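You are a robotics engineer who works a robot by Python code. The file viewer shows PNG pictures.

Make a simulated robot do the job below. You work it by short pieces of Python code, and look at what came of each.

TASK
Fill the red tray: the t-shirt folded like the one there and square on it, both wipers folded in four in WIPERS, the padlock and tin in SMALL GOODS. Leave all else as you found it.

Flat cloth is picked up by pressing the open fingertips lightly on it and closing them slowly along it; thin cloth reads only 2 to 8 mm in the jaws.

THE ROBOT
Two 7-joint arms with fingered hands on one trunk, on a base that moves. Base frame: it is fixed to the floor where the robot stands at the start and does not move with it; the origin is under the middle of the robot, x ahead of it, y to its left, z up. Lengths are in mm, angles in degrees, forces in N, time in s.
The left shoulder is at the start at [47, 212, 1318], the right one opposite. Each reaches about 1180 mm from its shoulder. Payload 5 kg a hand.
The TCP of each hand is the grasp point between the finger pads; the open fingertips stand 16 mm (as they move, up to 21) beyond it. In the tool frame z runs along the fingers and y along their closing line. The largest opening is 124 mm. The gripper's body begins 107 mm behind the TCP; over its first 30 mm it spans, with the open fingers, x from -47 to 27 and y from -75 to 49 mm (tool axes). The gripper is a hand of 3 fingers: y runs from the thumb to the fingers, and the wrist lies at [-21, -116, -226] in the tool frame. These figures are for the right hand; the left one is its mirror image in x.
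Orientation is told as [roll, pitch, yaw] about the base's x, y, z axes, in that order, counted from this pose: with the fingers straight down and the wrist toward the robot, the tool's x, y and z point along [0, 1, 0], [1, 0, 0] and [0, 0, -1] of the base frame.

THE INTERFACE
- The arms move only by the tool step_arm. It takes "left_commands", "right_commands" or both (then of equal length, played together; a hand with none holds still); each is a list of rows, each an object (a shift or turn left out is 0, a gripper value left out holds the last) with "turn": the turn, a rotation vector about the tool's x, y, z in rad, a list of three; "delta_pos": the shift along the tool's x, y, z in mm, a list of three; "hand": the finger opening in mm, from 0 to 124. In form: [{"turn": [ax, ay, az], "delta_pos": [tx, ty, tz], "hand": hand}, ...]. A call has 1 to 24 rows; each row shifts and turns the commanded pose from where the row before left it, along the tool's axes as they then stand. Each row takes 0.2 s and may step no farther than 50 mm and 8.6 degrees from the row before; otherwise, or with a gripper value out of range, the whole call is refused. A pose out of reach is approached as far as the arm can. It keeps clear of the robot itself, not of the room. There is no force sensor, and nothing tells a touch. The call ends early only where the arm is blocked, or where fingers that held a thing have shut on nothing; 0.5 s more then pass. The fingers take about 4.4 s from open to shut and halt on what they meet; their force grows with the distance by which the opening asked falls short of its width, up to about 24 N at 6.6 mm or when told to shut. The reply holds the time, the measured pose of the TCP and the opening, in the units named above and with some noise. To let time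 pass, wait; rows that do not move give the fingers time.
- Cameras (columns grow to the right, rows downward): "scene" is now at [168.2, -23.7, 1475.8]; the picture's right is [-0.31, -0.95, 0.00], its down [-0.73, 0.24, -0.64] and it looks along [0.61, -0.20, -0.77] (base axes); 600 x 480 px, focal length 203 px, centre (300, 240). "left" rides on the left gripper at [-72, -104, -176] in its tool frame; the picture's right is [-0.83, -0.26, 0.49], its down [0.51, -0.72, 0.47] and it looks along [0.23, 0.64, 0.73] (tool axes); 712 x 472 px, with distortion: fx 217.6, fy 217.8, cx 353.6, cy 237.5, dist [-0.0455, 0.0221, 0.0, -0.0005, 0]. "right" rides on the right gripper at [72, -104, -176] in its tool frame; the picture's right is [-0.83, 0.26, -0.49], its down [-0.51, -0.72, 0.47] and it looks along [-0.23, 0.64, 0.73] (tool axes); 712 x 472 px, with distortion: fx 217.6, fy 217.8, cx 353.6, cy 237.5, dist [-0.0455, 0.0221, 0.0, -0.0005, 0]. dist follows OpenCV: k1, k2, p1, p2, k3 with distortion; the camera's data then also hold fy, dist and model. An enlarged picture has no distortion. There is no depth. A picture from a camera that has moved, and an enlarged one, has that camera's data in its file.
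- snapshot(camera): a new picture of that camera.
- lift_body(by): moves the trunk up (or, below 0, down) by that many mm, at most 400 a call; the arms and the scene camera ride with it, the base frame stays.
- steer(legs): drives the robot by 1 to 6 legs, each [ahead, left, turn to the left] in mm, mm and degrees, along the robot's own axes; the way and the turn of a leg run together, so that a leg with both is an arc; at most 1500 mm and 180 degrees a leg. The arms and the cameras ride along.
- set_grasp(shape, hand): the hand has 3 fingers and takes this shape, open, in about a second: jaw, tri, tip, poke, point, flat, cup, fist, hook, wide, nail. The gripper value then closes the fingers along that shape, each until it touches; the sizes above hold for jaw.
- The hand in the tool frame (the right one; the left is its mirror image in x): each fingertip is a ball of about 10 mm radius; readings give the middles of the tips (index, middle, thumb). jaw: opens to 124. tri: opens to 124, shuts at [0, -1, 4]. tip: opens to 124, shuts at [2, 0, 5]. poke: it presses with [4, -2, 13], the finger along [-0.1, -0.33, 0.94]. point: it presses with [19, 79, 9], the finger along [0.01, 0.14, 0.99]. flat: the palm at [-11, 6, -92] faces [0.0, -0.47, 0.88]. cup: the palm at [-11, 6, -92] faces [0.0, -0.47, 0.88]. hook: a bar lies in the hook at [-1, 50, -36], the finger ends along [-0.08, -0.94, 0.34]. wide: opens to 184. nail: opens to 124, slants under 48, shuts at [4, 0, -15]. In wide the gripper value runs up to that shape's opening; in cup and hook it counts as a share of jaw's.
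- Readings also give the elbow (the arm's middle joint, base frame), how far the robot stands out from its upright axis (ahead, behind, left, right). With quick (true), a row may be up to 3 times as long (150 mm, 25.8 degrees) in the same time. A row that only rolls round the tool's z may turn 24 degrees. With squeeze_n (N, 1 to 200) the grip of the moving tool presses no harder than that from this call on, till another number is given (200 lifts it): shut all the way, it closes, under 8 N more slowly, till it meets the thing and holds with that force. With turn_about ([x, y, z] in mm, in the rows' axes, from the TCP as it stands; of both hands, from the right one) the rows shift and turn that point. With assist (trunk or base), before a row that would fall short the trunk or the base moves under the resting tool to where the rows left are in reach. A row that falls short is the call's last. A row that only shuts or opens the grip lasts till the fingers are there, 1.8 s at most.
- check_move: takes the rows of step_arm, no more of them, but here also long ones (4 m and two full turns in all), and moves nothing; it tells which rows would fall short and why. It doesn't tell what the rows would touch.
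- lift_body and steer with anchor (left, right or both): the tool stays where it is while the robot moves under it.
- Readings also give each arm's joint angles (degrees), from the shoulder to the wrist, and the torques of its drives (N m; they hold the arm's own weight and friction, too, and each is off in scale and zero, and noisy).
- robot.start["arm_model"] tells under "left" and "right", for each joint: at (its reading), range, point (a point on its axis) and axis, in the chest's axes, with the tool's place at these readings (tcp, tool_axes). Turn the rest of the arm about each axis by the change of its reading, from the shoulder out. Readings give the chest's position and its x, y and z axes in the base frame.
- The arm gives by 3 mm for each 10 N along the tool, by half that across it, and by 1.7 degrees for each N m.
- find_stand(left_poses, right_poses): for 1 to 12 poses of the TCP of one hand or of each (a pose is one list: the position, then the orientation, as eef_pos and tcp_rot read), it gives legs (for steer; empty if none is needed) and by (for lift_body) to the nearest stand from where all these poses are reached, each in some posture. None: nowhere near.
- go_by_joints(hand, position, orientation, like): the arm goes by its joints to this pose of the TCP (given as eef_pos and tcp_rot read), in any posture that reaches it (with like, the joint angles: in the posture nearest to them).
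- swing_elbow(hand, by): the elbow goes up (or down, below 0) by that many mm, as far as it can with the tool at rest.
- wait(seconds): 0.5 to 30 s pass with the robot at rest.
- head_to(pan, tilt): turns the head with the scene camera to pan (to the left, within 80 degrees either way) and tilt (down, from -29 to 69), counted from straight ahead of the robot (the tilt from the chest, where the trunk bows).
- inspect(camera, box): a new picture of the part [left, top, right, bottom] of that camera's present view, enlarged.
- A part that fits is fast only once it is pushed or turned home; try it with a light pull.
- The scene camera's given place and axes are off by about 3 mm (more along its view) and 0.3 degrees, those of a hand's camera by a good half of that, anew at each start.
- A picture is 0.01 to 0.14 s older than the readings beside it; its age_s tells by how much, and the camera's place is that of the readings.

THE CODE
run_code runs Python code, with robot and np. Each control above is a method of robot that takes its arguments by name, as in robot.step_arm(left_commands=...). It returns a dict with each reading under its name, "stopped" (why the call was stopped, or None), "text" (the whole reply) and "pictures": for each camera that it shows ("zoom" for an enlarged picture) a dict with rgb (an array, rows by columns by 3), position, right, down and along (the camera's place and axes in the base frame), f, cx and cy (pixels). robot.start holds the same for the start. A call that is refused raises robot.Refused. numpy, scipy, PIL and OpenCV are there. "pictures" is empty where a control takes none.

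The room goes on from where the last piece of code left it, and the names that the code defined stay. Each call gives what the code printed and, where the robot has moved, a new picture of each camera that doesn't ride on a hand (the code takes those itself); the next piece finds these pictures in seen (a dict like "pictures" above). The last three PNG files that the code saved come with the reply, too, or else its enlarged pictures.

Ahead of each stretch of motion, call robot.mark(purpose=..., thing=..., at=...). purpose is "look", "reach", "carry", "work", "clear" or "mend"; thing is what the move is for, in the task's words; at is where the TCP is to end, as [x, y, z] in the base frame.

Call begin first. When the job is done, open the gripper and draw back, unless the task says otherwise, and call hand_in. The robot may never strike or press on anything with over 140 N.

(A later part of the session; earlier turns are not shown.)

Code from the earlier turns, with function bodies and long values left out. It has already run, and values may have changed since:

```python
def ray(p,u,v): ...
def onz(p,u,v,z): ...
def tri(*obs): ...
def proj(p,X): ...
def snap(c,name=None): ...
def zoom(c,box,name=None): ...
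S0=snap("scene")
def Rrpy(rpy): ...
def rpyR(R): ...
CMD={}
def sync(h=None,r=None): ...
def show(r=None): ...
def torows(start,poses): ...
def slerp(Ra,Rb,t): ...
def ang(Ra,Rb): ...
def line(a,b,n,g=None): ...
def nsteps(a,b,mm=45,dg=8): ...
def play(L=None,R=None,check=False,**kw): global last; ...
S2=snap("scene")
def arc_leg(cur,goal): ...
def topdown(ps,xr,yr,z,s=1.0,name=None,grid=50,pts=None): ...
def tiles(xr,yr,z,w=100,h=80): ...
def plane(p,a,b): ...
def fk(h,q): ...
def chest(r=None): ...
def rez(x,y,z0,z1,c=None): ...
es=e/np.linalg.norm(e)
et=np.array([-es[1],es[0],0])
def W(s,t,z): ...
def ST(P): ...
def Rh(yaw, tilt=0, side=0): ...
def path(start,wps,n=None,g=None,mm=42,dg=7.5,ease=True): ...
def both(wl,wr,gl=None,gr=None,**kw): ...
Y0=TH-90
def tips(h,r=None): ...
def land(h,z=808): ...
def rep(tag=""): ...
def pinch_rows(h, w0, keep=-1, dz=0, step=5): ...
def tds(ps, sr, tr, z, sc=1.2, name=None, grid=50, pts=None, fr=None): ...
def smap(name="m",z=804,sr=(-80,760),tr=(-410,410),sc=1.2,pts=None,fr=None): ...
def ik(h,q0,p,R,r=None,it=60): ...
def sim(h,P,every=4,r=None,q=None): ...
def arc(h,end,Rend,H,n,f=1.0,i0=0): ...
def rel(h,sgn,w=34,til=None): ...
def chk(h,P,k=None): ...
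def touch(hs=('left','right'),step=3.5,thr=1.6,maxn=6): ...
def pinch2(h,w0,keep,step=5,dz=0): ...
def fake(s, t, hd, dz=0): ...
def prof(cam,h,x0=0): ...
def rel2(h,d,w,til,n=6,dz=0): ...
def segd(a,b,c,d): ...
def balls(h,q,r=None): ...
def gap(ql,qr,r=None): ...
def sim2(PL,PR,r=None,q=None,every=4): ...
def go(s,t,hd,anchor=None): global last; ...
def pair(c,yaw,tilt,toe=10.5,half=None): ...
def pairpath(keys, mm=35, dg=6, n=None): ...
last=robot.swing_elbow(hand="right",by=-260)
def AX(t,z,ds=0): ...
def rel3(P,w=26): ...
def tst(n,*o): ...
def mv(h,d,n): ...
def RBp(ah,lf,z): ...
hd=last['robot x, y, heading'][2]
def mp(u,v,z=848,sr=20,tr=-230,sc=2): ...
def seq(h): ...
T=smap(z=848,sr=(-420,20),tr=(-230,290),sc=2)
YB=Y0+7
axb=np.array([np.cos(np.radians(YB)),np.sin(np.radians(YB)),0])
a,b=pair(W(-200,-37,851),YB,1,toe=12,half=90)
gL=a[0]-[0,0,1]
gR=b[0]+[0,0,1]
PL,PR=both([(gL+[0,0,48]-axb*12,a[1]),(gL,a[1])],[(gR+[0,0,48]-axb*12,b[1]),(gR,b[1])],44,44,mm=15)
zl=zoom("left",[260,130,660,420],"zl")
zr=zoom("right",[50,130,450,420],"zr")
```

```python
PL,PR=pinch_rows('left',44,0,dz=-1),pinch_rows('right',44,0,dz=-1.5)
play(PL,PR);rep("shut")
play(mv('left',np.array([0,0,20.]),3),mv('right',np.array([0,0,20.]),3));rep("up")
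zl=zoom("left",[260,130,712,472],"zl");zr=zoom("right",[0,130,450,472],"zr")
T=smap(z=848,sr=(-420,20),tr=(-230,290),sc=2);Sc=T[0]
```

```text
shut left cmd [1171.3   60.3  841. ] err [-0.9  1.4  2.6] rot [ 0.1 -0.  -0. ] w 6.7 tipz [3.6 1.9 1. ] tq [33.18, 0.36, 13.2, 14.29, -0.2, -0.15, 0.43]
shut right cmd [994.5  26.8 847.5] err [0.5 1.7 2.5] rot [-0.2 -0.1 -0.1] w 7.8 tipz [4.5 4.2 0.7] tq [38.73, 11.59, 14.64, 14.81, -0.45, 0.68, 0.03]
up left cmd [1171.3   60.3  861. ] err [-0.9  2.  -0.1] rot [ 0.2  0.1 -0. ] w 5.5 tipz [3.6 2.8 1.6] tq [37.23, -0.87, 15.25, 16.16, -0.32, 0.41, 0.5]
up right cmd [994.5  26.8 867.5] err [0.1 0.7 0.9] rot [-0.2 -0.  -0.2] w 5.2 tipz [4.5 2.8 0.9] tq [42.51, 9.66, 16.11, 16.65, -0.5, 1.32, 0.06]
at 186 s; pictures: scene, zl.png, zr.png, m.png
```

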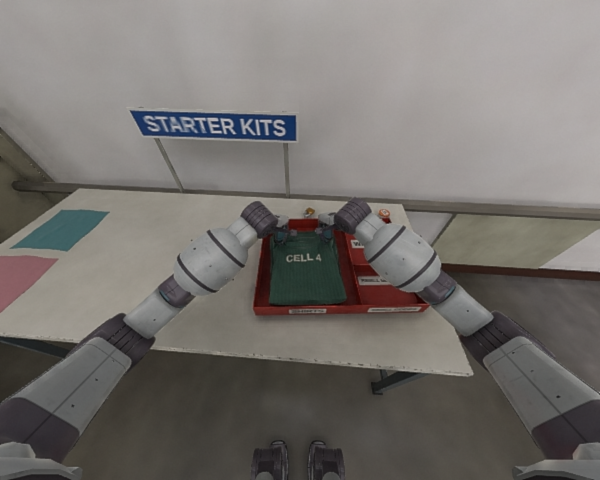

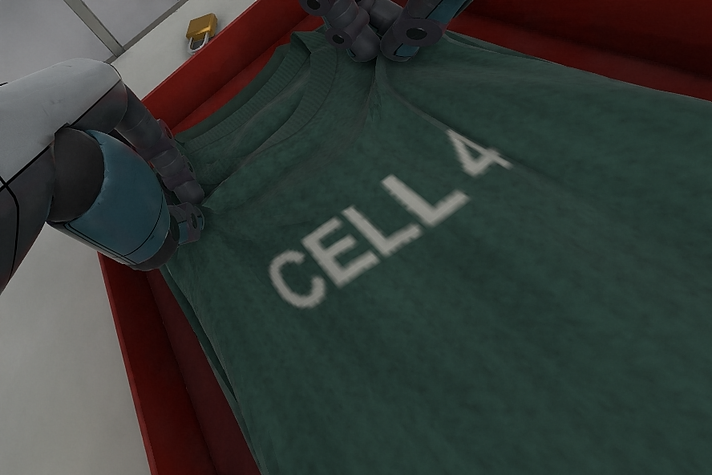

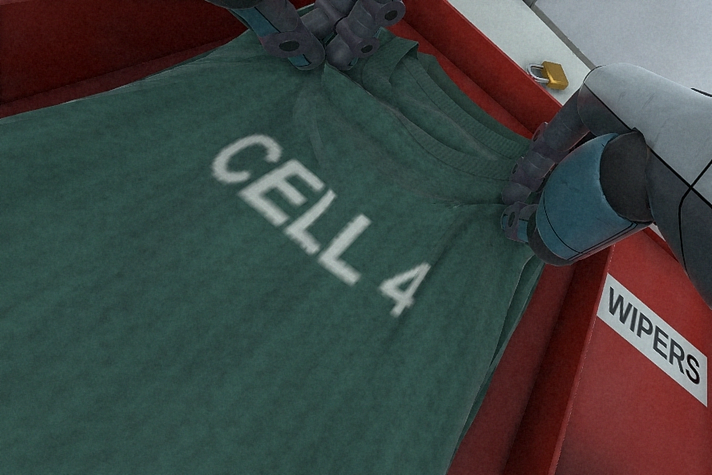

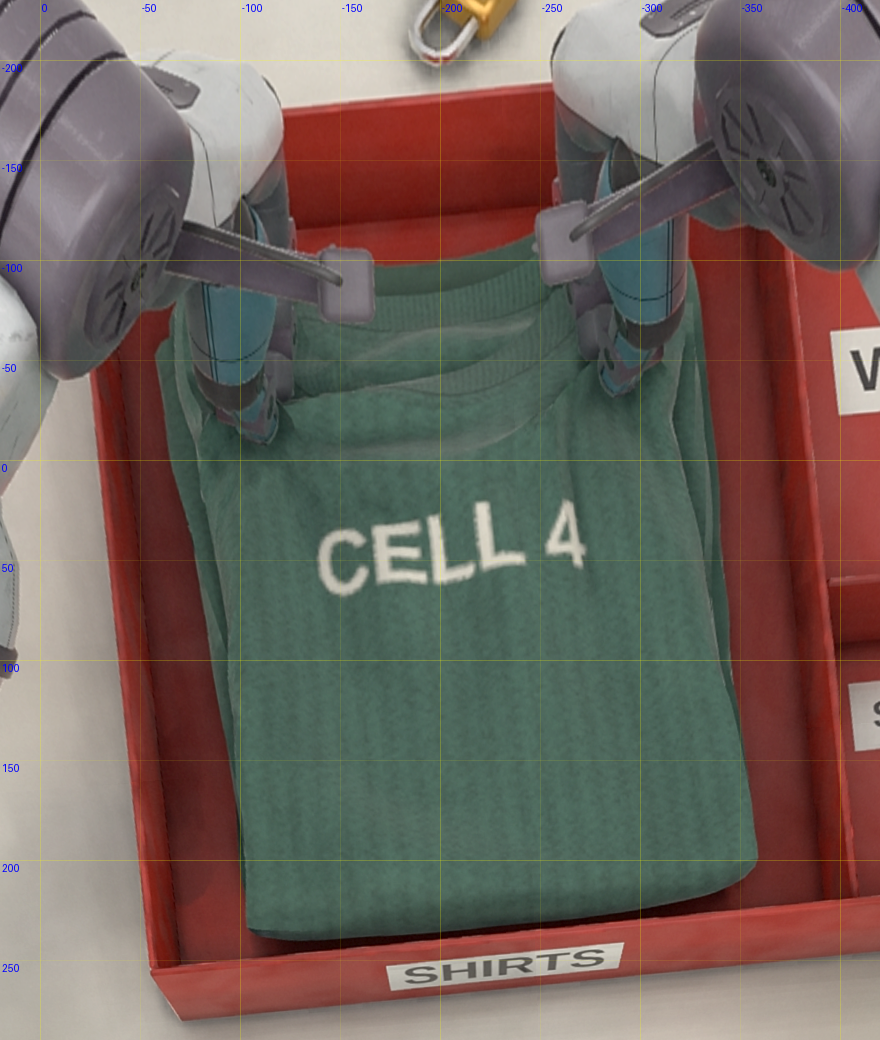

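```python
def seq(h):
    p,R=CMD[h];y=R[:,1].copy();y[2]=0;y/=np.linalg.norm(y)
    P=line(CMD[h],(p+axb*11,R),3);P+=line(P[-1],(p+axb*11+[0,0,-11],R),2);q=P[-1][0]
    for i,w in enumerate([14,20,26,32,38,44,44,44]): P.append((q+y*min(22,2.8*(i+1)),R,float(w)))
    return P
play(seq('left'),seq('right'));rep()
robot.mark(purpose="clear",thing="t-shirt",at=[float(x) for x in RBp(560,330,960)])
PL,PR=both([(CMD['left'][0]+[0,0,55],CMD['left'][1]),(RBp(560,330,960),Rh(hd-5,0))],[(CMD['right'][0]+[0,0,55],CMD['right'][1]),(RBp(560,-330,960),Rh(hd+5,0))],40,40,mm=36)
PL=[(p,R,44. if i<3 else g) for i,(p,R,g) in enumerate(PL)];PR=[(p,R,44. if i<3 else g) for i,(p,R,g) in enumerate(PR)]
play(PL,PR);show()
T=smap(z=848,sr=(-420,20),tr=(-230,290),sc=2);Sc=T[0]
zl=zoom("left",[420,60,712,330],"zl");zr=zoom("right",[0,60,292,330],"zr")
```

```text
left cmd [1172.9   27.5  850. ] err [-0.5  1.7  1. ] rot [ 0.2  0.2 -0. ] w 43.7 tipz [4.7 3.4 4.2] tq [38.74, -0.64, 14.79, 17.3, -0.36, 0.74, 0.62]
 right cmd [1005.    -4.3  856.5] err [0.2 0.8 1.1] rot [-0.2 -0.  -0.2] w 42.2 tipz [4.3 4.9 4.1] tq [44.33, 9.57, 15.52, 17.62, -0.31, 1.53, -0.02]
t 195.0 stopped: None base [991.7, 767.7, -81.7] chest [996.6, 737.9, 1324.1]
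  left [1399.0, 261.8, 960.5] [-0.1, 0.0, -87.1] w 40.3 elb [1641.1, 752.2, 1109.9] q [25.8, 64.6, -14.3, 131.5, 43.5, -72.5, 39.7]
  right [747.2, 166.7, 961.3] [0.1, -0.3, -76.6] w 39.6 elb [360.9, 558.9, 1146.0] q [29.6, 69.2, -20.5, 131.7, 43.7, -69.0, 44.2]
at 195 s; pictures: scene, m.png, zl.png, zr.png
```

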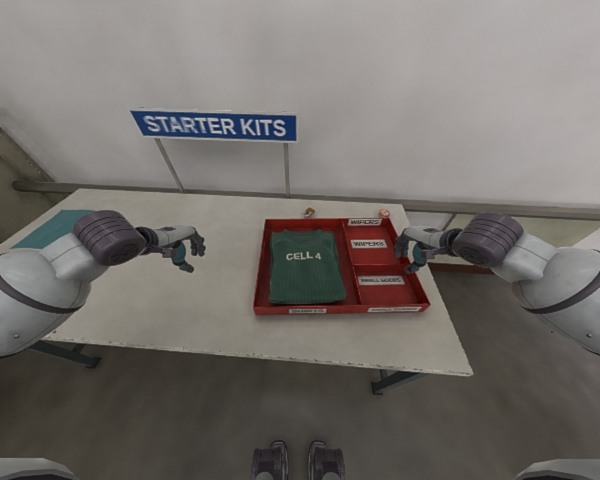

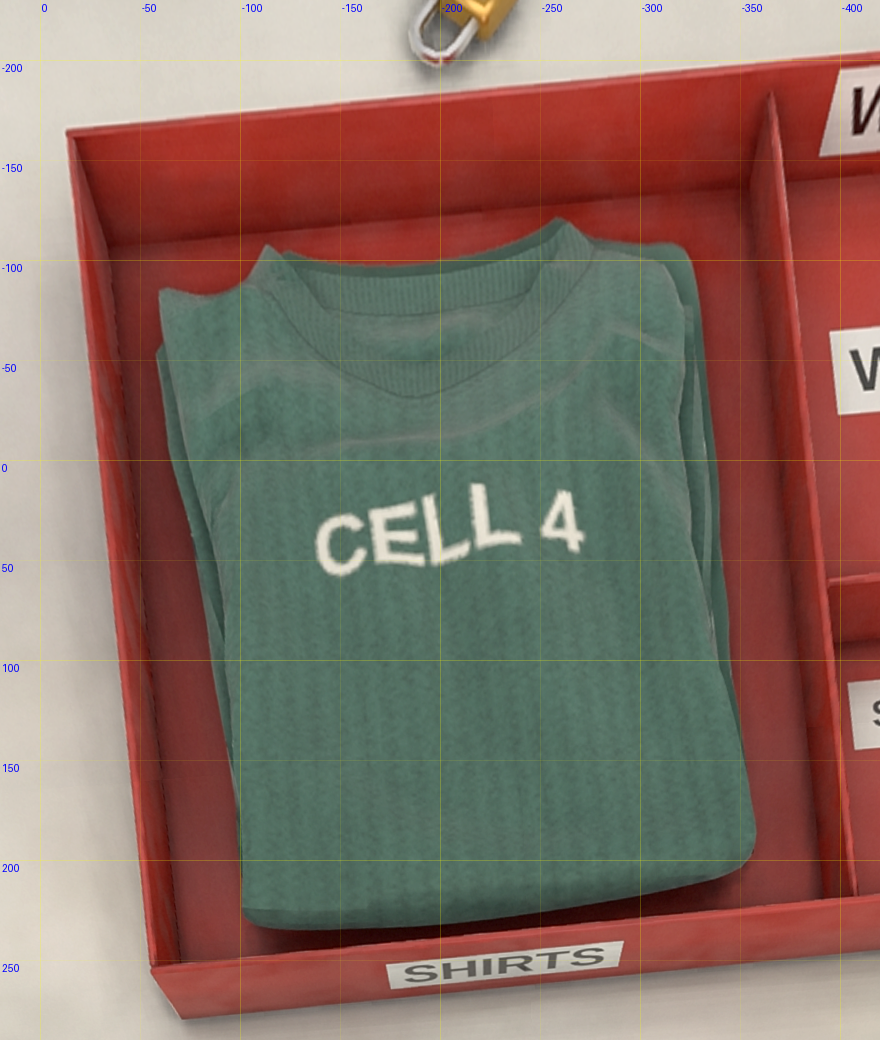

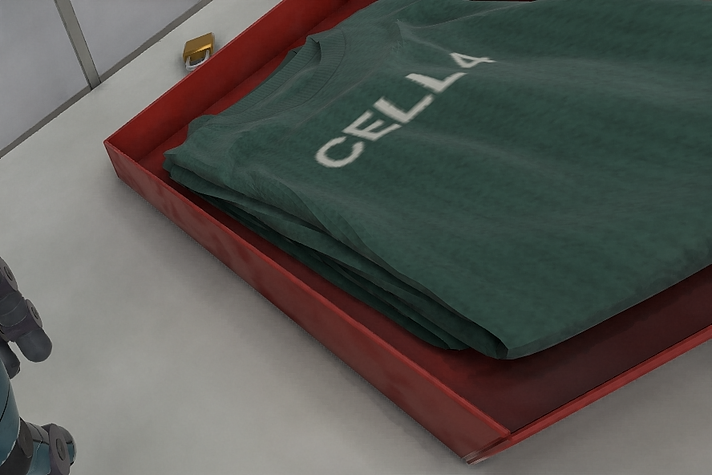

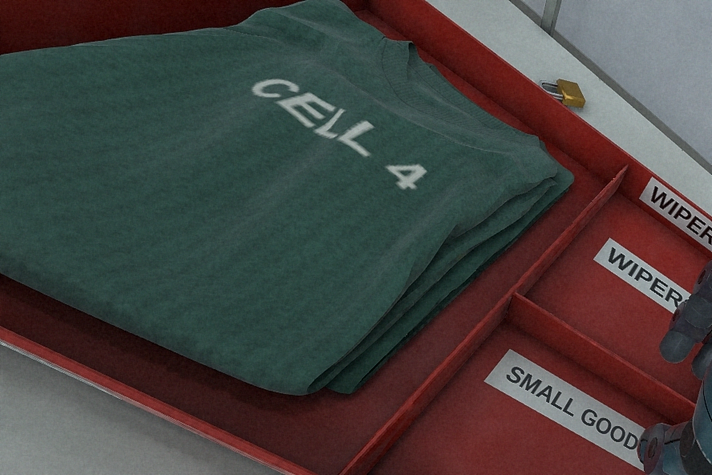

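```python
tst("4 foot",(zl,495,61),(zr,412,189),mp(581,551))
tst("C",(zl,345,142),(zr,283,82),mp(358,519))
tst("L end",(zl,456,76),(zr,371,157),mp(521,540))
tst("my near L",(zl,508,359),mp(244,914))
tst("my near R",(zr,303,394),mp(748,866))
tst("my L shoulder",(zl,164,153),mp(160,290))
tst("my R shoulder",(zr,556,170),mp(668,268))
tst("smp R shoulder",(zr,573,180),mp(688,250))
print("smp near L",ST(onz(zl,445,350,811)),"smp near R",ST(onz(zr,350,392,806)))
```

```text
4 foot [-271.9   36.8] z 842.1 [1.4, 4.6, 3.6]
C [-157.7   35.6] z 854.5 [3.1, 2.3, 2.2]
L end [-239.9   40. ] z 852.4 [0.7, 2.1, 2.7]
my near L [-100.6  222.6] z 840.1 [0.8, 0.8]
my near R [-355.7  192.8] z 832.6 [2.8, 2.8]
my L shoulder [-59.3 -87.2] z 846.3 [0.4, 0.4]
my R shoulder [-316.2 -111.8] z 833.1 [0.9, 0.9]
smp R shoulder [-328.8 -136.7] z 816.3 [0.3, 0.3]
smp near L [-97.9 198.5] smp near R [-361.6  171.9]
at 195 s; pictures: none, as the robot has not moved
```

```python
for n,p,u,v,z in [("blue front right",S2,411,107,800),("blue back right",S2,418,94,800),("drawer FR",S2,392,121,720),("drawer FL",S2,335,111,720)]: print(n,ST(onz(p,u,v,z)))
n1,c1=plane(S2,(433,118),(478,15));n2,c2=plane(S0,(196,108),(163,5));print(n1,n2)
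print("pillar dir",ST(onz(S2,445,90,1000)),ST(onz(S2,433,118,900)))
a=zoom("scene",[0,150,150,330],"a")
Lp=snap("left","l")
```

```text
blue front right [1706.9  315.1]
blue back right [2319.8  350. ]
drawer FR [1425.7  422.3]
drawer FL [1416.9 1081.5]
[ 0.1 -1.   0. ] [ 0.1 -1.  -0. ]
pillar dir [1591.3   62.2] [1071.4   53.4]
at 195 s; pictures: a.png, l.png
```

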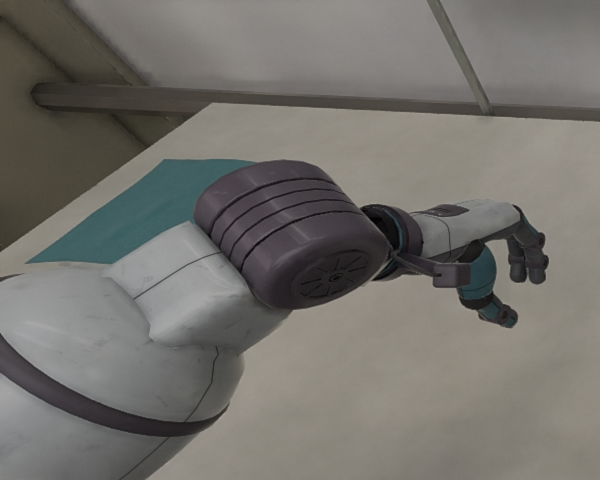

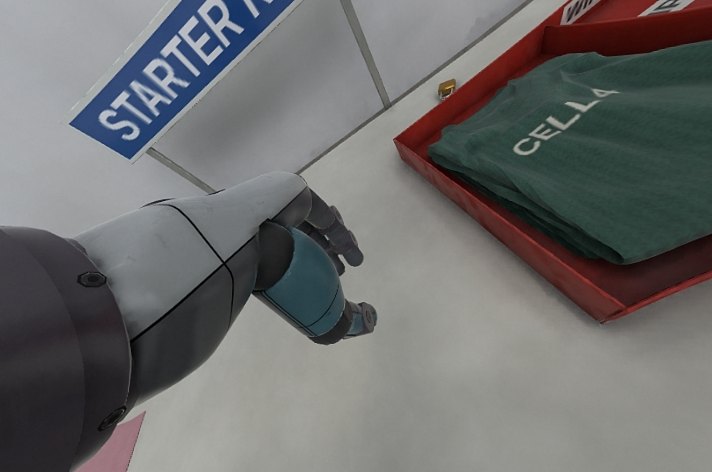

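```python
robot.mark(purpose="reach",thing="wipers",at=[float(x) for x in W(1230,150,960)])
go(905,705,0)
T=smap(z=802,sr=(720,1120),tr=(-260,420),sc=1.5)
a=zoom("scene",[215,195,385,370],"a")
```

```text
leg [  32. 1149.   -5.]
t 205.2 stopped: None base [2144.5, 847.8, -86.9] chest [2148.2, 819.8, 1324.5]
  left [2504.8, 308.7, 960.5] [-0.1, 0.1, -92.4] w 40.3 elb [2790.0, 773.0, 1109.8] q [26.0, 64.6, -14.5, 131.5, 43.6, -72.7, 39.7]
  right [1847.3, 273.7, 961.7] [-0.1, -0.2, -81.9] w 39.6 elb [1498.1, 699.1, 1145.1] q [29.7, 69.2, -20.6, 131.7, 43.7, -69.2, 44.2]
stand [911.9 696.2]
at 205 s; pictures: scene, m.png, a.png
```

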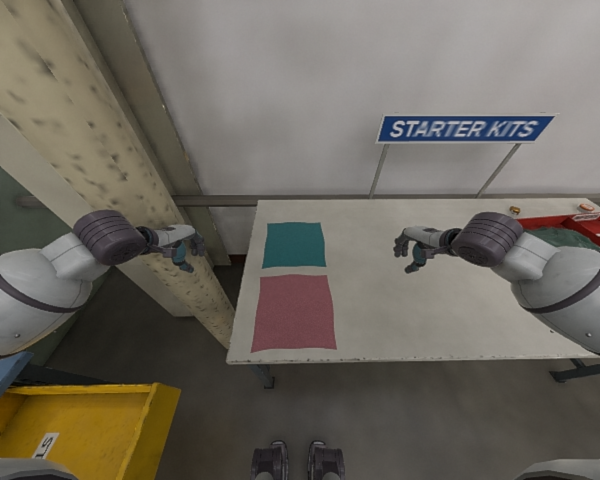

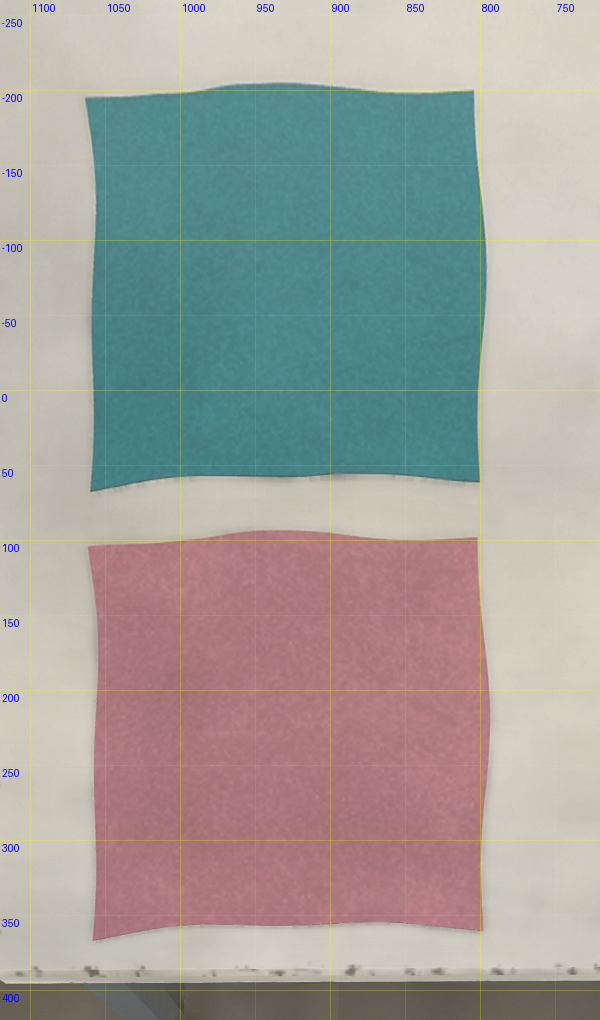

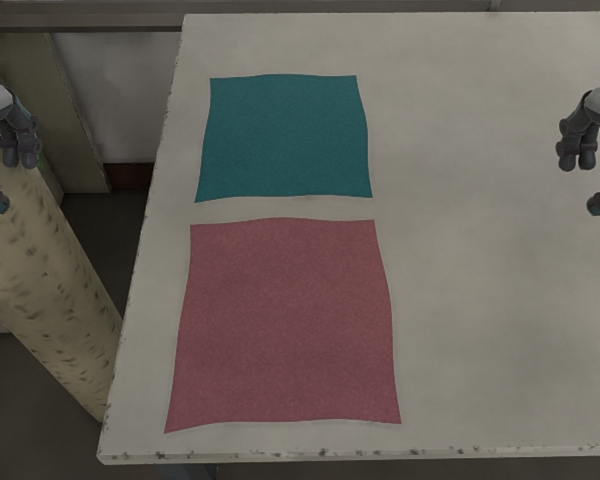

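```python
S=T[0];c=ST(S['position']);print("cam",c)
for u,v in [(80,0),(135,135),(178,222),(215,275),(0,122),(60,190),(165,285),(215,340)]:
    o,d=ray(S,u,v);dd=np.array([d@es,d@et]);print((u,v),"az from ahead",np.degrees(np.arctan2(dd[0],-dd[1])).round(1))
for u,v in [(196,108),(185,112),(213,112)]:
    o,d=ray(S0,u,v);print(ST(o),np.array([d@es,d@et])/(d@es)*1400)
print("drawer",[ST(onz(S,u,v,z)) for u,v,z in[(160,383,720),(180,390,720),(30,352,800)]])
```

```text
cam [912.2 522. ]
(80, 0) az from ahead 34.4
(135, 135) az from ahead 37.0
(178, 222) az from ahead 38.7
(215, 275) az from ahead 37.1
(0, 122) az from ahead 52.7
(60, 190) az from ahead 53.6
(165, 285) az from ahead 52.3
(215, 340) az from ahead 53.6
[-1117.1   -44.3] [1400.    62.3]
[-1117.1   -44.3] [1400.   124.4]
[-1117.1   -44.3] [1400.   -19.5]
drawer [array([1340.9,  427.7]), array([1272.8,  445.8]), array([1720. ,  356.5])]
at 205 s; pictures: none, as the robot has not moved
```

```python
PIL=W(1414,20,0)
def pgap(q,r=None): return round(min(np.linalg.norm((c-PIL)[:2])-rr-100 for c,rr in balls('left',q,r)))
def sim3(PL,PR,q=None,r=None):
    ql,qr=q or (last['left_joint angles'],last['right_joint angles']);g=[];pg=[];e=[];lo=[]
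    n=max(len(PL),len(PR))
    for i in range(n):
        a=PL[min(i,len(PL)-1)];b=PR[min(i,len(PR)-1)]
        ql,el,pl=ik('left',ql,a[0],a[1],r);qr,er,pr=ik('right',qr,b[0],b[1],r);g.append(gap(ql,qr,r));pg.append(pgap(ql,r));e.append(max(el,er))
    print("rows",n,"arm gap",min(g),"pillar",min(pg),"ik err %.0f"%max(e),"end q",ql.round(),qr.round());return ql,qr
def chk2(PL,PR):
    k=int(np.ceil(len(PL)/24));r=robot.check_move(left_commands=torows(CMD['left'],PL[::-k][::-1]),right_commands=torows(CMD['right'],PR[::-k][::-1]))
    ok='fall short' not in r['text']
    if not ok: print(r['text'])
    return ok
last=robot.steer(legs=[[-85,0,0]]);sync();print(ST(last['robot x, y, heading']))
gL=W(1035,-172,852);gR=W(828,-178,858)
PL,PR=both([(gL+[0,0,45]+et*50,Rh(Y0-6,1)),(gL,Rh(Y0-6,1))],[(gR+[0,0,45]+et*50,Rh(Y0+6,1)),(gR,Rh(Y0+6,1))],34,34)
sim3(PL,PR)
if chk2(PL,PR):
    robot.mark(purpose="reach",thing="wipers",at=[float(x) for x in gL])
    play(PL,PR);show();print(pgap(last['left_joint angles']))
    L=snap("left");R=snap("right")
    tds([L],(880,1120),(-250,-30),798,3,"tl",pts=land('left'));tds([R],(750,990),(-250,-30),805,3,"tr",pts=land('right'))
    T=smap(z=802,sr=(720,1120),tr=(-260,420),sc=1.5)
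```

```text
[912.7 780.7]
rows 14 arm gap (41, 6, 6) pillar 104 ik err 0 end q [ 69.  17. -41.  63.  27. -62.  22.] [ 73.  14. -45.  59.  27. -61.  25.]
t 210.9 stopped: None base [2139.8, 932.4, -86.8] chest [2142.0, 903.8, 1324.0]
  left [2323.4, -9.2, 853.4] [0.2, -1.0, -92.5] w 32.2 elb [2490.9, 528.2, 1042.1] q [69.3, 16.9, -40.0, 62.8, 26.6, -62.4, 21.6]
  right [2117.0, -29.2, 858.7] [-0.1, -1.1, -80.3] w 36.3 elb [1865.9, 474.0, 1060.0] q [72.8, 13.5, -45.4, 59.3, 27.2, -61.3, 25.1]
106
at 211 s; pictures: scene, tl.png, tr.png, m.png
```

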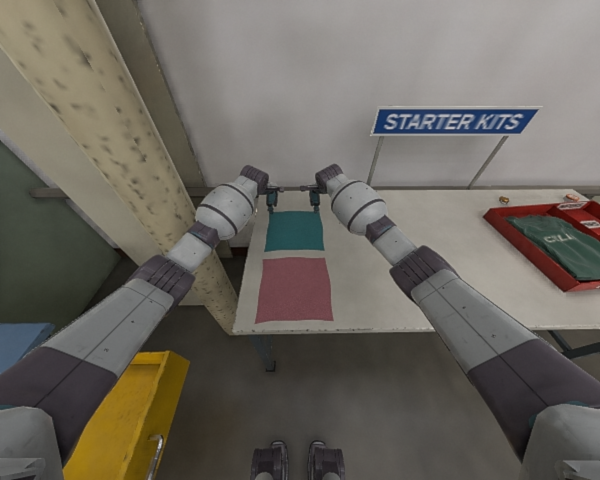

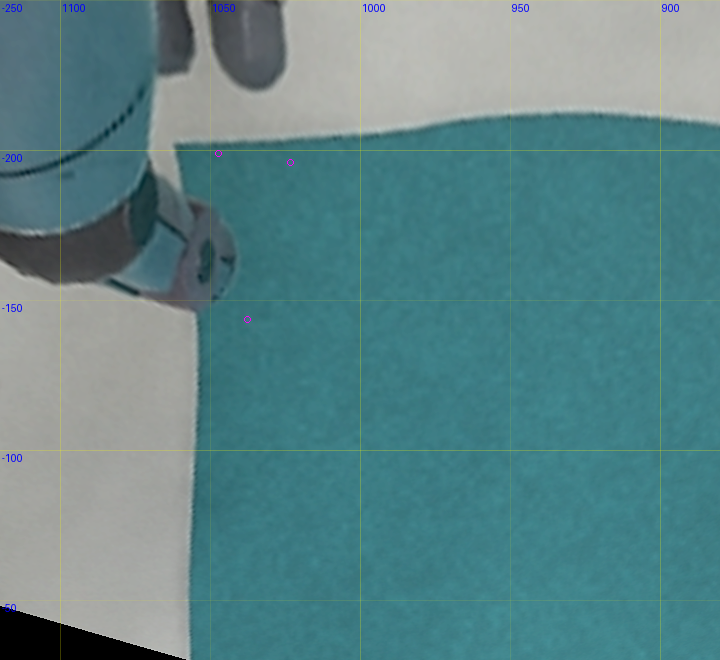

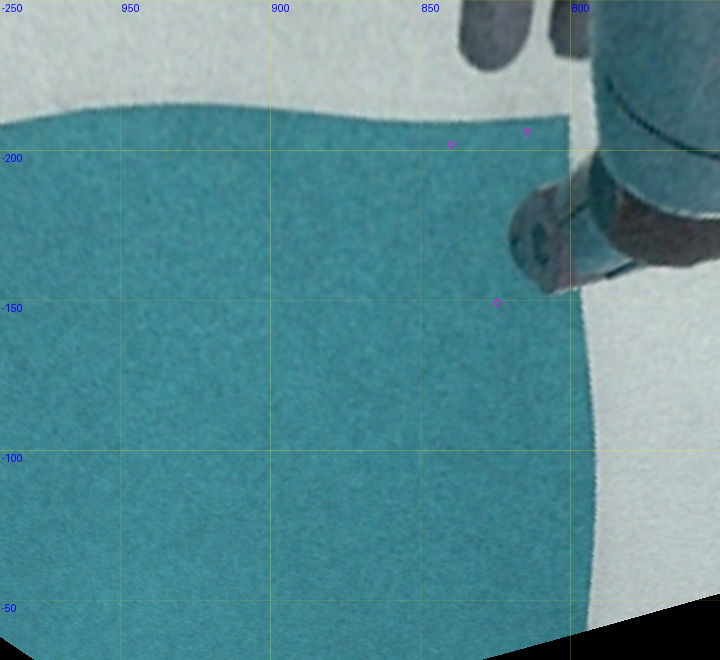

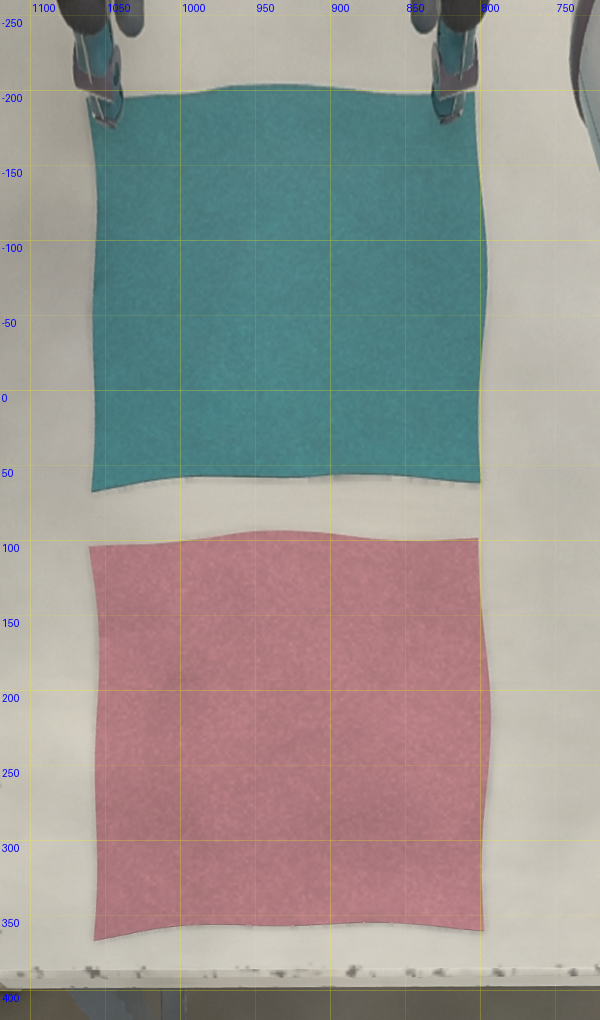

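```python
gL=W(1034,-173,812);gR=W(827,-179,818)
PL,PR=both([(gL,Rh(Y0-6,1))],[(gR,Rh(Y0+6,1))],mm=12)
play(PL,PR);rep();touch(thr=1.5)
play(pinch2('left',34,-1.2),pinch2('right',34,-1.2));rep("shut")
zL3=zoom("left",[300,170,560,400],"zl");zR3=zoom("right",[150,170,410,400],"zr")
T=smap(z=802,sr=(720,1120),tr=(-260,140),sc=2);print(ST(last['left_eef_pos']),ST(last['right_eef_pos']))
```

```text
left cmd [2323.1  -11.5  812. ] err [-0.5  1.4  2.4] rot [ 0.2  0.1 -0.2] w 32.2 tipz [5.4 4.6 3.5] tq [49.22, -2.18, 11.41, 17.2, 0.06, 0.46, 0.54]
 right cmd [2117.  -31.  818.] err [-1.2  1.2  1.7] rot [-0.1 -0.1 -0. ] w 36.3 tipz [4.7 4.  2.9] tq [56.64, -0.02, 10.4, 17.8, -0.23, 1.05, 0.02]
touch left cmd [2323.1  -11.5  812. ] err [-0.5  1.4  2.4] rot [ 0.2  0.1 -0.2] w 32.2 tipz [5.4 4.6 3.5] tq [49.22, -2.18, 11.41, 17.2, 0.06, 0.46, 0.54]
touch right cmd [2117.  -31.  818.] err [-1.2  1.2  1.7] rot [-0.1 -0.1 -0. ] w 36.3 tipz [4.7 4.  2.9] tq [56.64, -0.02, 10.4, 17.8, -0.23, 1.05, 0.02]
shut left cmd [2324.     8.9  812. ] err [-0.9  1.3  1.9] rot [ 0.2  0.1 -0.2] w 0.0 tipz [5.1 4.2 4. ] tq [47.71, -1.66, 12.44, 16.36, -0.07, 0.38, 0.54]
shut right cmd [2113.5  -10.9  818. ] err [-0.4  0.5  1.4] rot [-0.1  0.  -0. ] w 2.6 tipz [3.7 2.3 0.1] tq [57.29, 0.24, 12.47, 18.42, -0.29, 1.4, 0.14]
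[1035.4 -151.3] [ 824.5 -158.2]
at 216 s; pictures: scene, zl.png, zr.png, m.png
```

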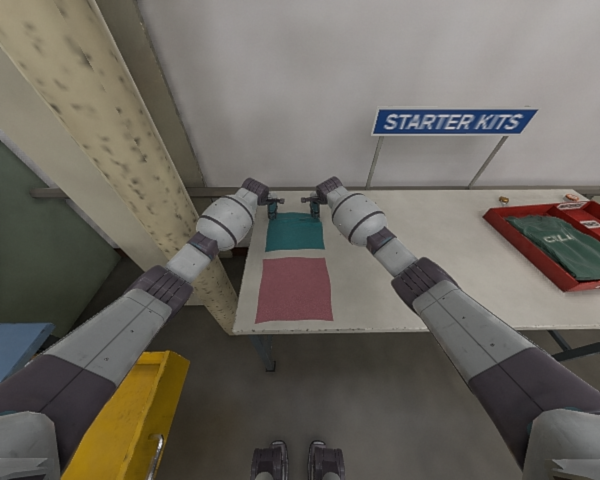

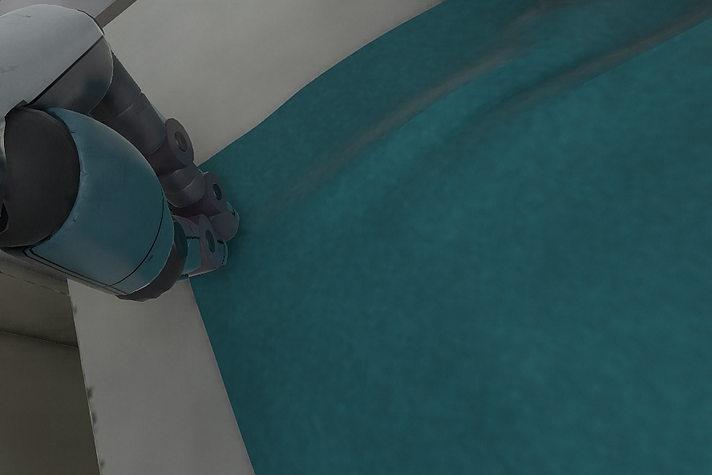

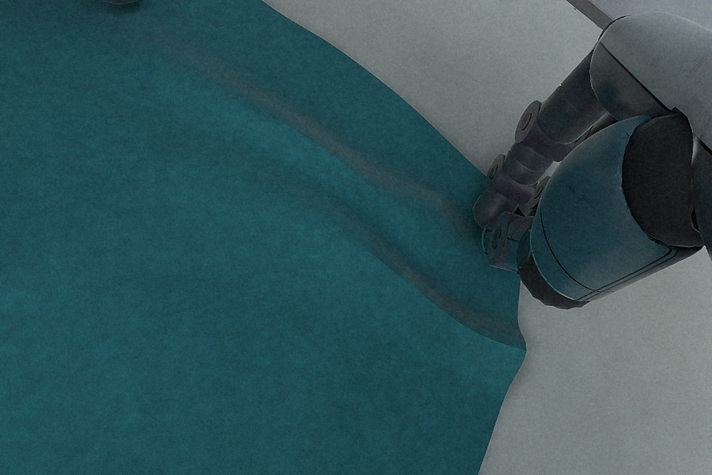

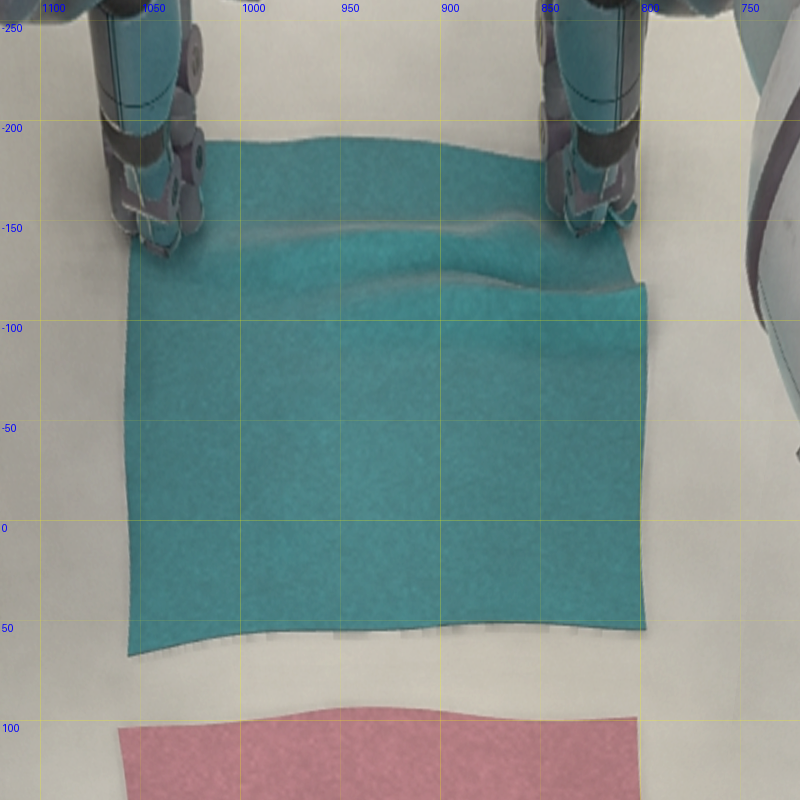

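```python
print(last['left_fingertips'],last['right_fingertips'])
a=zoom("right",[300,250,400,340],"zr");b=zoom("scene",[295,195,335,227],"zs");c=zoom("left",[312,250,412,340],"zl")
```

```text
[[-11.0, 2.4, 5.1], [16.1, -0.9, 4.2], [0.0, -6.8, 4.0]] [[9.1, 8.3, 3.7], [-16.3, 8.0, 2.3], [1.3, -2.5, 0.1]]
at 219 s; pictures: zr.png, zs.png, zl.png
```

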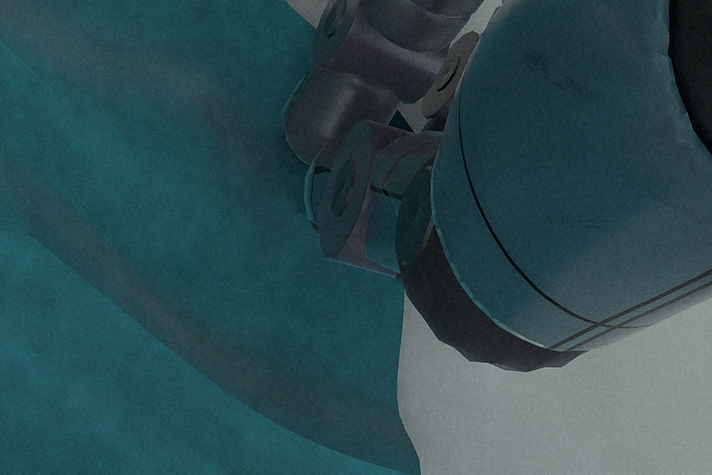

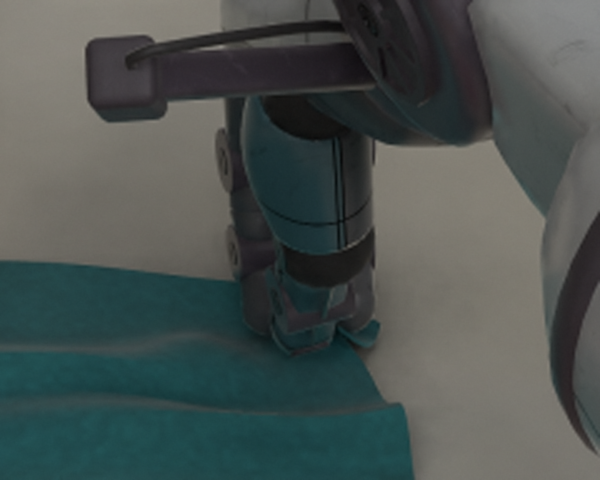

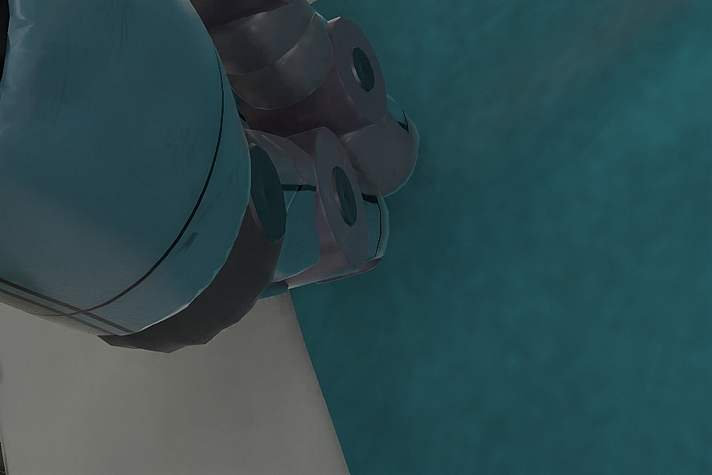

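```python
RL=Rh(Y0-6,-0.3);p=CMD['left'][0]
P=[(p+[0,0,7],RL,0.)]+line((p+[0,0,7],RL),(W(1032,-164,820),RL),6,40)+line((W(1032,-164,820),RL),(W(1032,-164,810),RL),3,40)
robot.mark(purpose="mend",thing="wipers",at=[float(x) for x in W(1032,-164,810)])
play(P);rep();print(last['left_fingertips'])
play(pinch2('left',40,-1.0));rep("shut");print(last['left_fingertips'])
zL3=zoom("left",[300,170,560,400],"zl")
T=smap(z=802,sr=(720,1120),tr=(-260,140),sc=2);print(ST(last['left_eef_pos']),ST(last['right_eef_pos']))
```

```text
left cmd [2320.6   -2.7  810. ] err [-0.1  1.3  3.6] rot [ 0.1 -0.3 -0.2] w 39.6 tipz [4.8 5.3 3.3] tq [46.83, -2.29, 11.59, 16.99, 0.13, 0.37, 0.56]
 right cmd [2113.5  -10.9  818. ] err [-0.4  0.8  1.4] rot [-0.1  0.  -0. ] w 1.1 tipz [3.6 2.8 0.1] tq [54.89, -0.03, 11.77, 16.95, -0.08, 1.08, 0.06]
[[-7.5, 29.5, 4.8], [16.2, 29.3, 5.3], [0.4, -30.8, 3.3]]
shut left cmd [2321.4   17.3  810. ] err [-0.5  1.3  3.1] rot [ 0.1 -0.3 -0.1] w 5.2 tipz [4.9 2.5 0. ] tq [46.2, -2.2, 12.02, 16.72, 0.16, 0.19, 0.47]
shut right cmd [2113.5  -10.9  818. ] err [-0.3  0.8  1.4] rot [-0.1  0.  -0. ] w 1.1 tipz [3.6 2.8 1.7] tq [55.43, 0.7, 11.88, 16.88, -0.17, 1.14, 0.01]
[[-9.3, 11.7, 4.9], [16.0, 6.9, 2.5], [-2.1, -5.7, 0.0]]
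[1033.7 -142.8] [ 824.6 -157.9]
at 224 s; pictures: scene, zl.png, m.png
```

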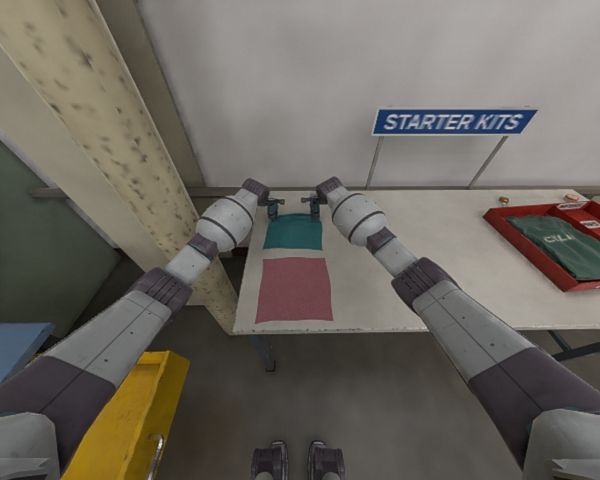

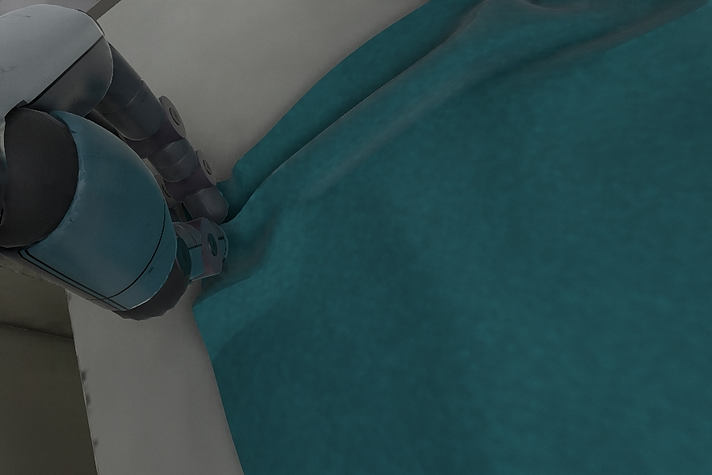

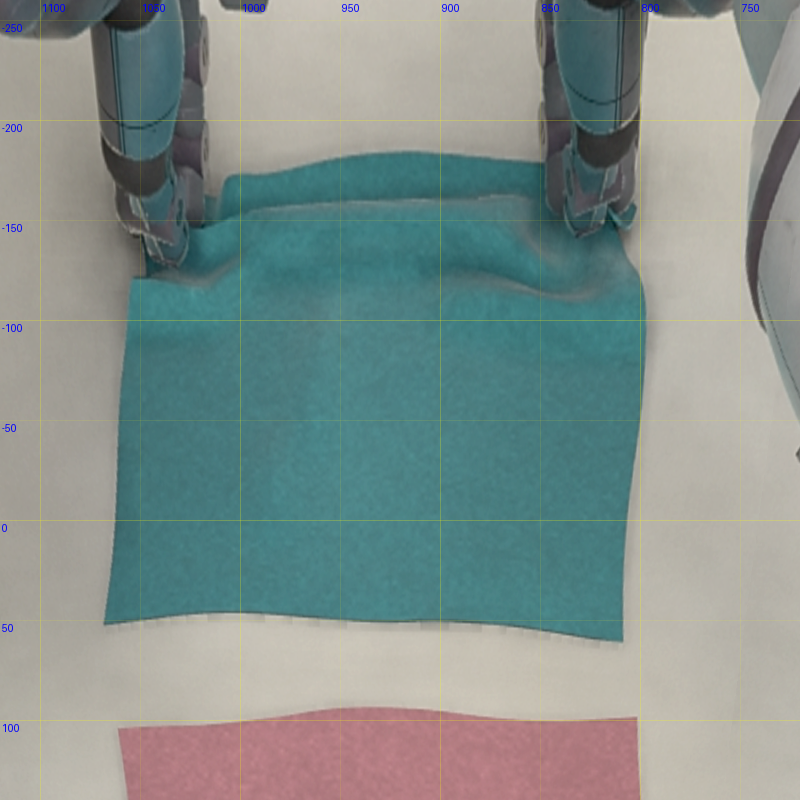

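```python
eL=W(1043,-22,832);eR=W(831,-4,838)
PL=arc('left',eL,Rh(Y0-6,22),62,14);PR=arc('right',eR,Rh(Y0+6,22),70,14)
sim3(PL,PR)
robot.mark(purpose="work",thing="wipers",at=[float(x) for x in eL])
play(PL,PR);rep()
zL3=zoom("left",[300,100,660,420],"zl");zR3=zoom("right",[50,100,410,420],"zr")
T=smap(z=802,sr=(720,1120),tr=(-260,140),sc=2);print(ST(last['left_eef_pos']),ST(last['right_eef_pos']))
```

```text
rows 14 arm gap (46, 6, 6) pillar 109 ik err 0 end q [ 43.  29. -37.  99.   3. -52.  41.] [ 47.  27. -44. 101.  -1. -56.  47.]
STOPPED time: 226.8
left_eef_pos: [2321.1, 132.3, 857.9]
left_tcp_rot: [-0.2, -19.0, -92.2]
left_grip_width: 5.2
left_shape: jaw
left_fingertips: [[-8.6, 10.6, 5.2], [15.8, 6.5, 1.7], [-2.1, -5.7, 0.0]]
left_joint angles: [47.0, 29.8, -37.5, 99.9, 8.1, -57.2, 39.5]
left_joint torques: [37.46, 1.52, 14.68, 17.96, -0.37, 0.91, 0.56]
left_elbow: [2584.9, 682.1, 955.1]
right_eef_pos: [2110.1, 133.6, 865.9]
right_tcp_rot: [-0.1, -19.3, -80.3]
right_grip_width: 0.0
right_shape: jaw
right_fingertips: [[10.4, 5.4, 4.3], [-14.7, 2.9, 2.6], [-1.2, -5.7, 2.5]]
right_joint angles: [50.3, 27.6, -44.3, 101.3, 4.6, -60.7, 44.8]
right_joint torques: [40.79, 6.7, 14.56, 19.08, -0.93, 1.41, 0.22]
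right_elbow: [1746.2, 614.9, 959.0]
left joints allow a turn about the tool's z of: [220.0, -90.0]
right joints allow a turn about the tool's z of: [120.0, -230.0]
trunk travel left (down, up): [-504.0, 59.0]
robot x, y, heading: [2139.8, 932.3, -86.8]
stands out: [860.0, 260.0, 520.0, 500.0]
chest position: [2141.9, 903.5, 1324.6]
chest axes: [[0.0499, -0.9447, -0.324], [0.9986, 0.0528, 0.0001], [0.017, -0.3236, 0.946]]
head pan, tilt: [0.1, 48.1]
stopped in row 13 (right hand): the held thing left the tool; the commanded pose is now the measured one
 left cmd [2321.1  132.3  857.9] err [0. 0. 0.] rot [ 0.  0. -0.] w 5.2 tipz [5.2 1.7 0. ] tq [37.46, 1.52, 14.68, 17.96, -0.37, 0.91, 0.56]
 right cmd [2110.1  133.6  865.9] err [0. 0. 0.] rot [0. 0. 0.] w 0.0 tipz [4.3 2.6 2.5] tq [40.79, 6.7, 14.56, 19.08, -0.93, 1.41, 0.22]
[1041.4  -29.3] [830.9 -14.3]
at 227 s; pictures: scene, zl.png, zr.png, m.png
```

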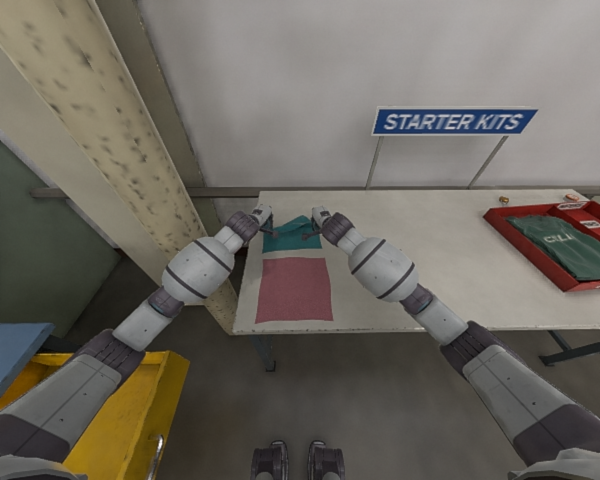

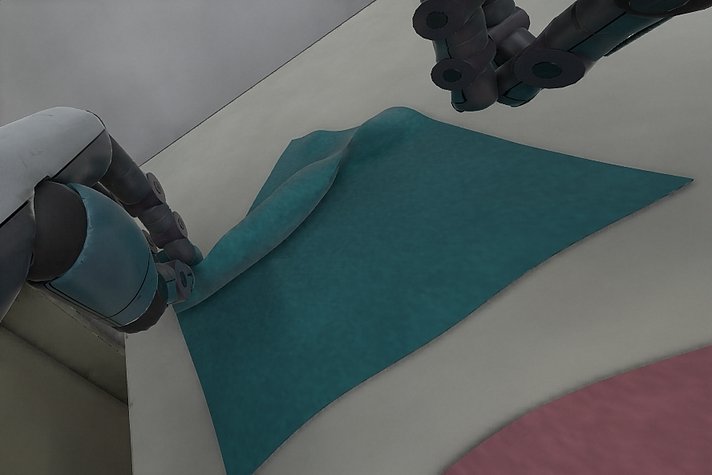

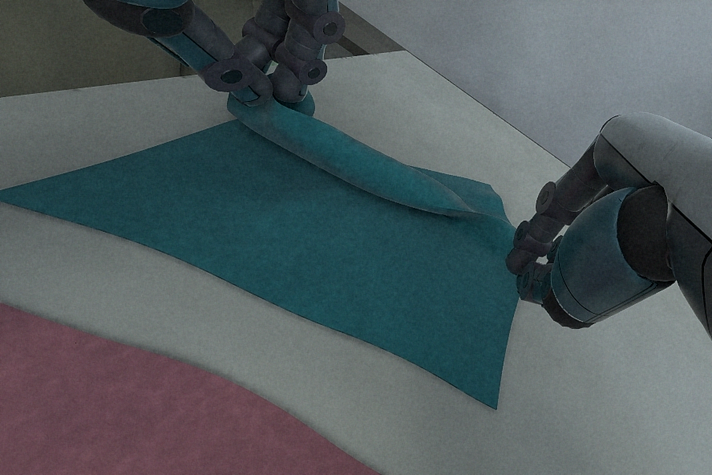

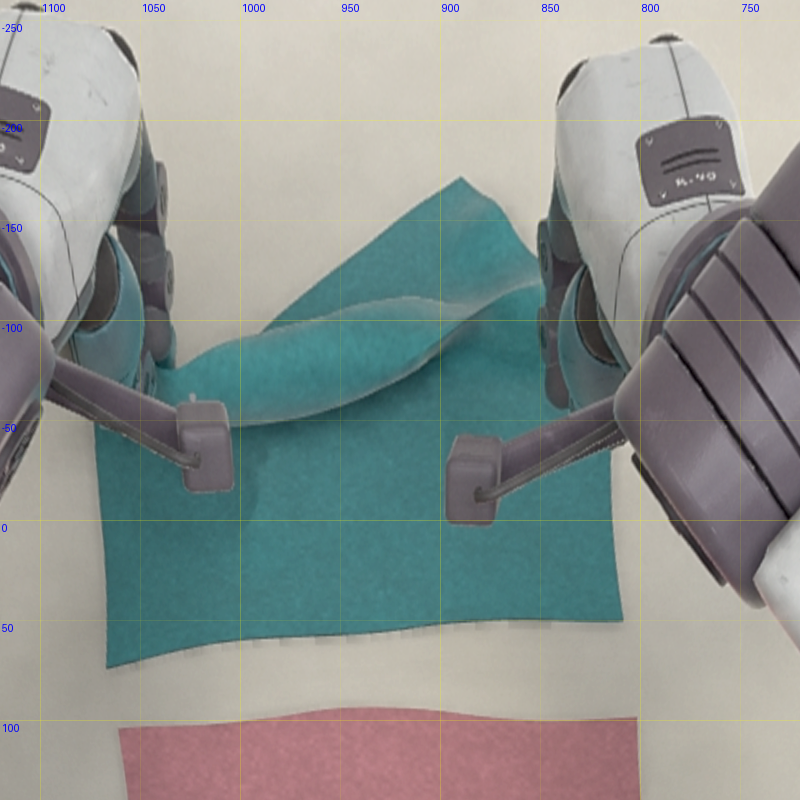

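```python
eL=W(1036,-142,822)
PL=path(CMD['left'],[(W(1039,-80,872),Rh(Y0-6,10)),(eL,Rh(Y0-6,0))],n=12,mm=20)
PR=path(CMD['right'],[(W(830,-150,870),Rh(Y0+6,1))],n=12,mm=20,g=44)
robot.mark(purpose="mend",thing="wipers",at=[float(x) for x in eL])
play(PL,PR);rep()
R=snap("right");tds([R],(760,1040),(-240,-20),805,3,"tr",pts=land('right'))
zL3=zoom("left",[300,60,660,380],"zl")
T=smap(z=802,sr=(720,1120),tr=(-260,140),sc=2)
```

```text
left cmd [2323.1   19.5  822. ] err [0.1 0.6 0. ] rot [-0.2 -0.1 -0.1] w 4.8 tipz [3.5 1.7 0. ] tq [48.91, -1.72, 13.67, 18.52, -0.08, 0.84, 0.61]
 right cmd [2118.1   -1.9  870. ] err [-0.5  0.8  0. ] rot [ 0.  0. -0.] w 45.1 tipz [5.5 5.7 3.5] tq [56.45, 1.55, 13.75, 18.11, -0.4, 1.6, 0.13]
at 230 s; pictures: scene, tr.png, zl.png, m.png
```

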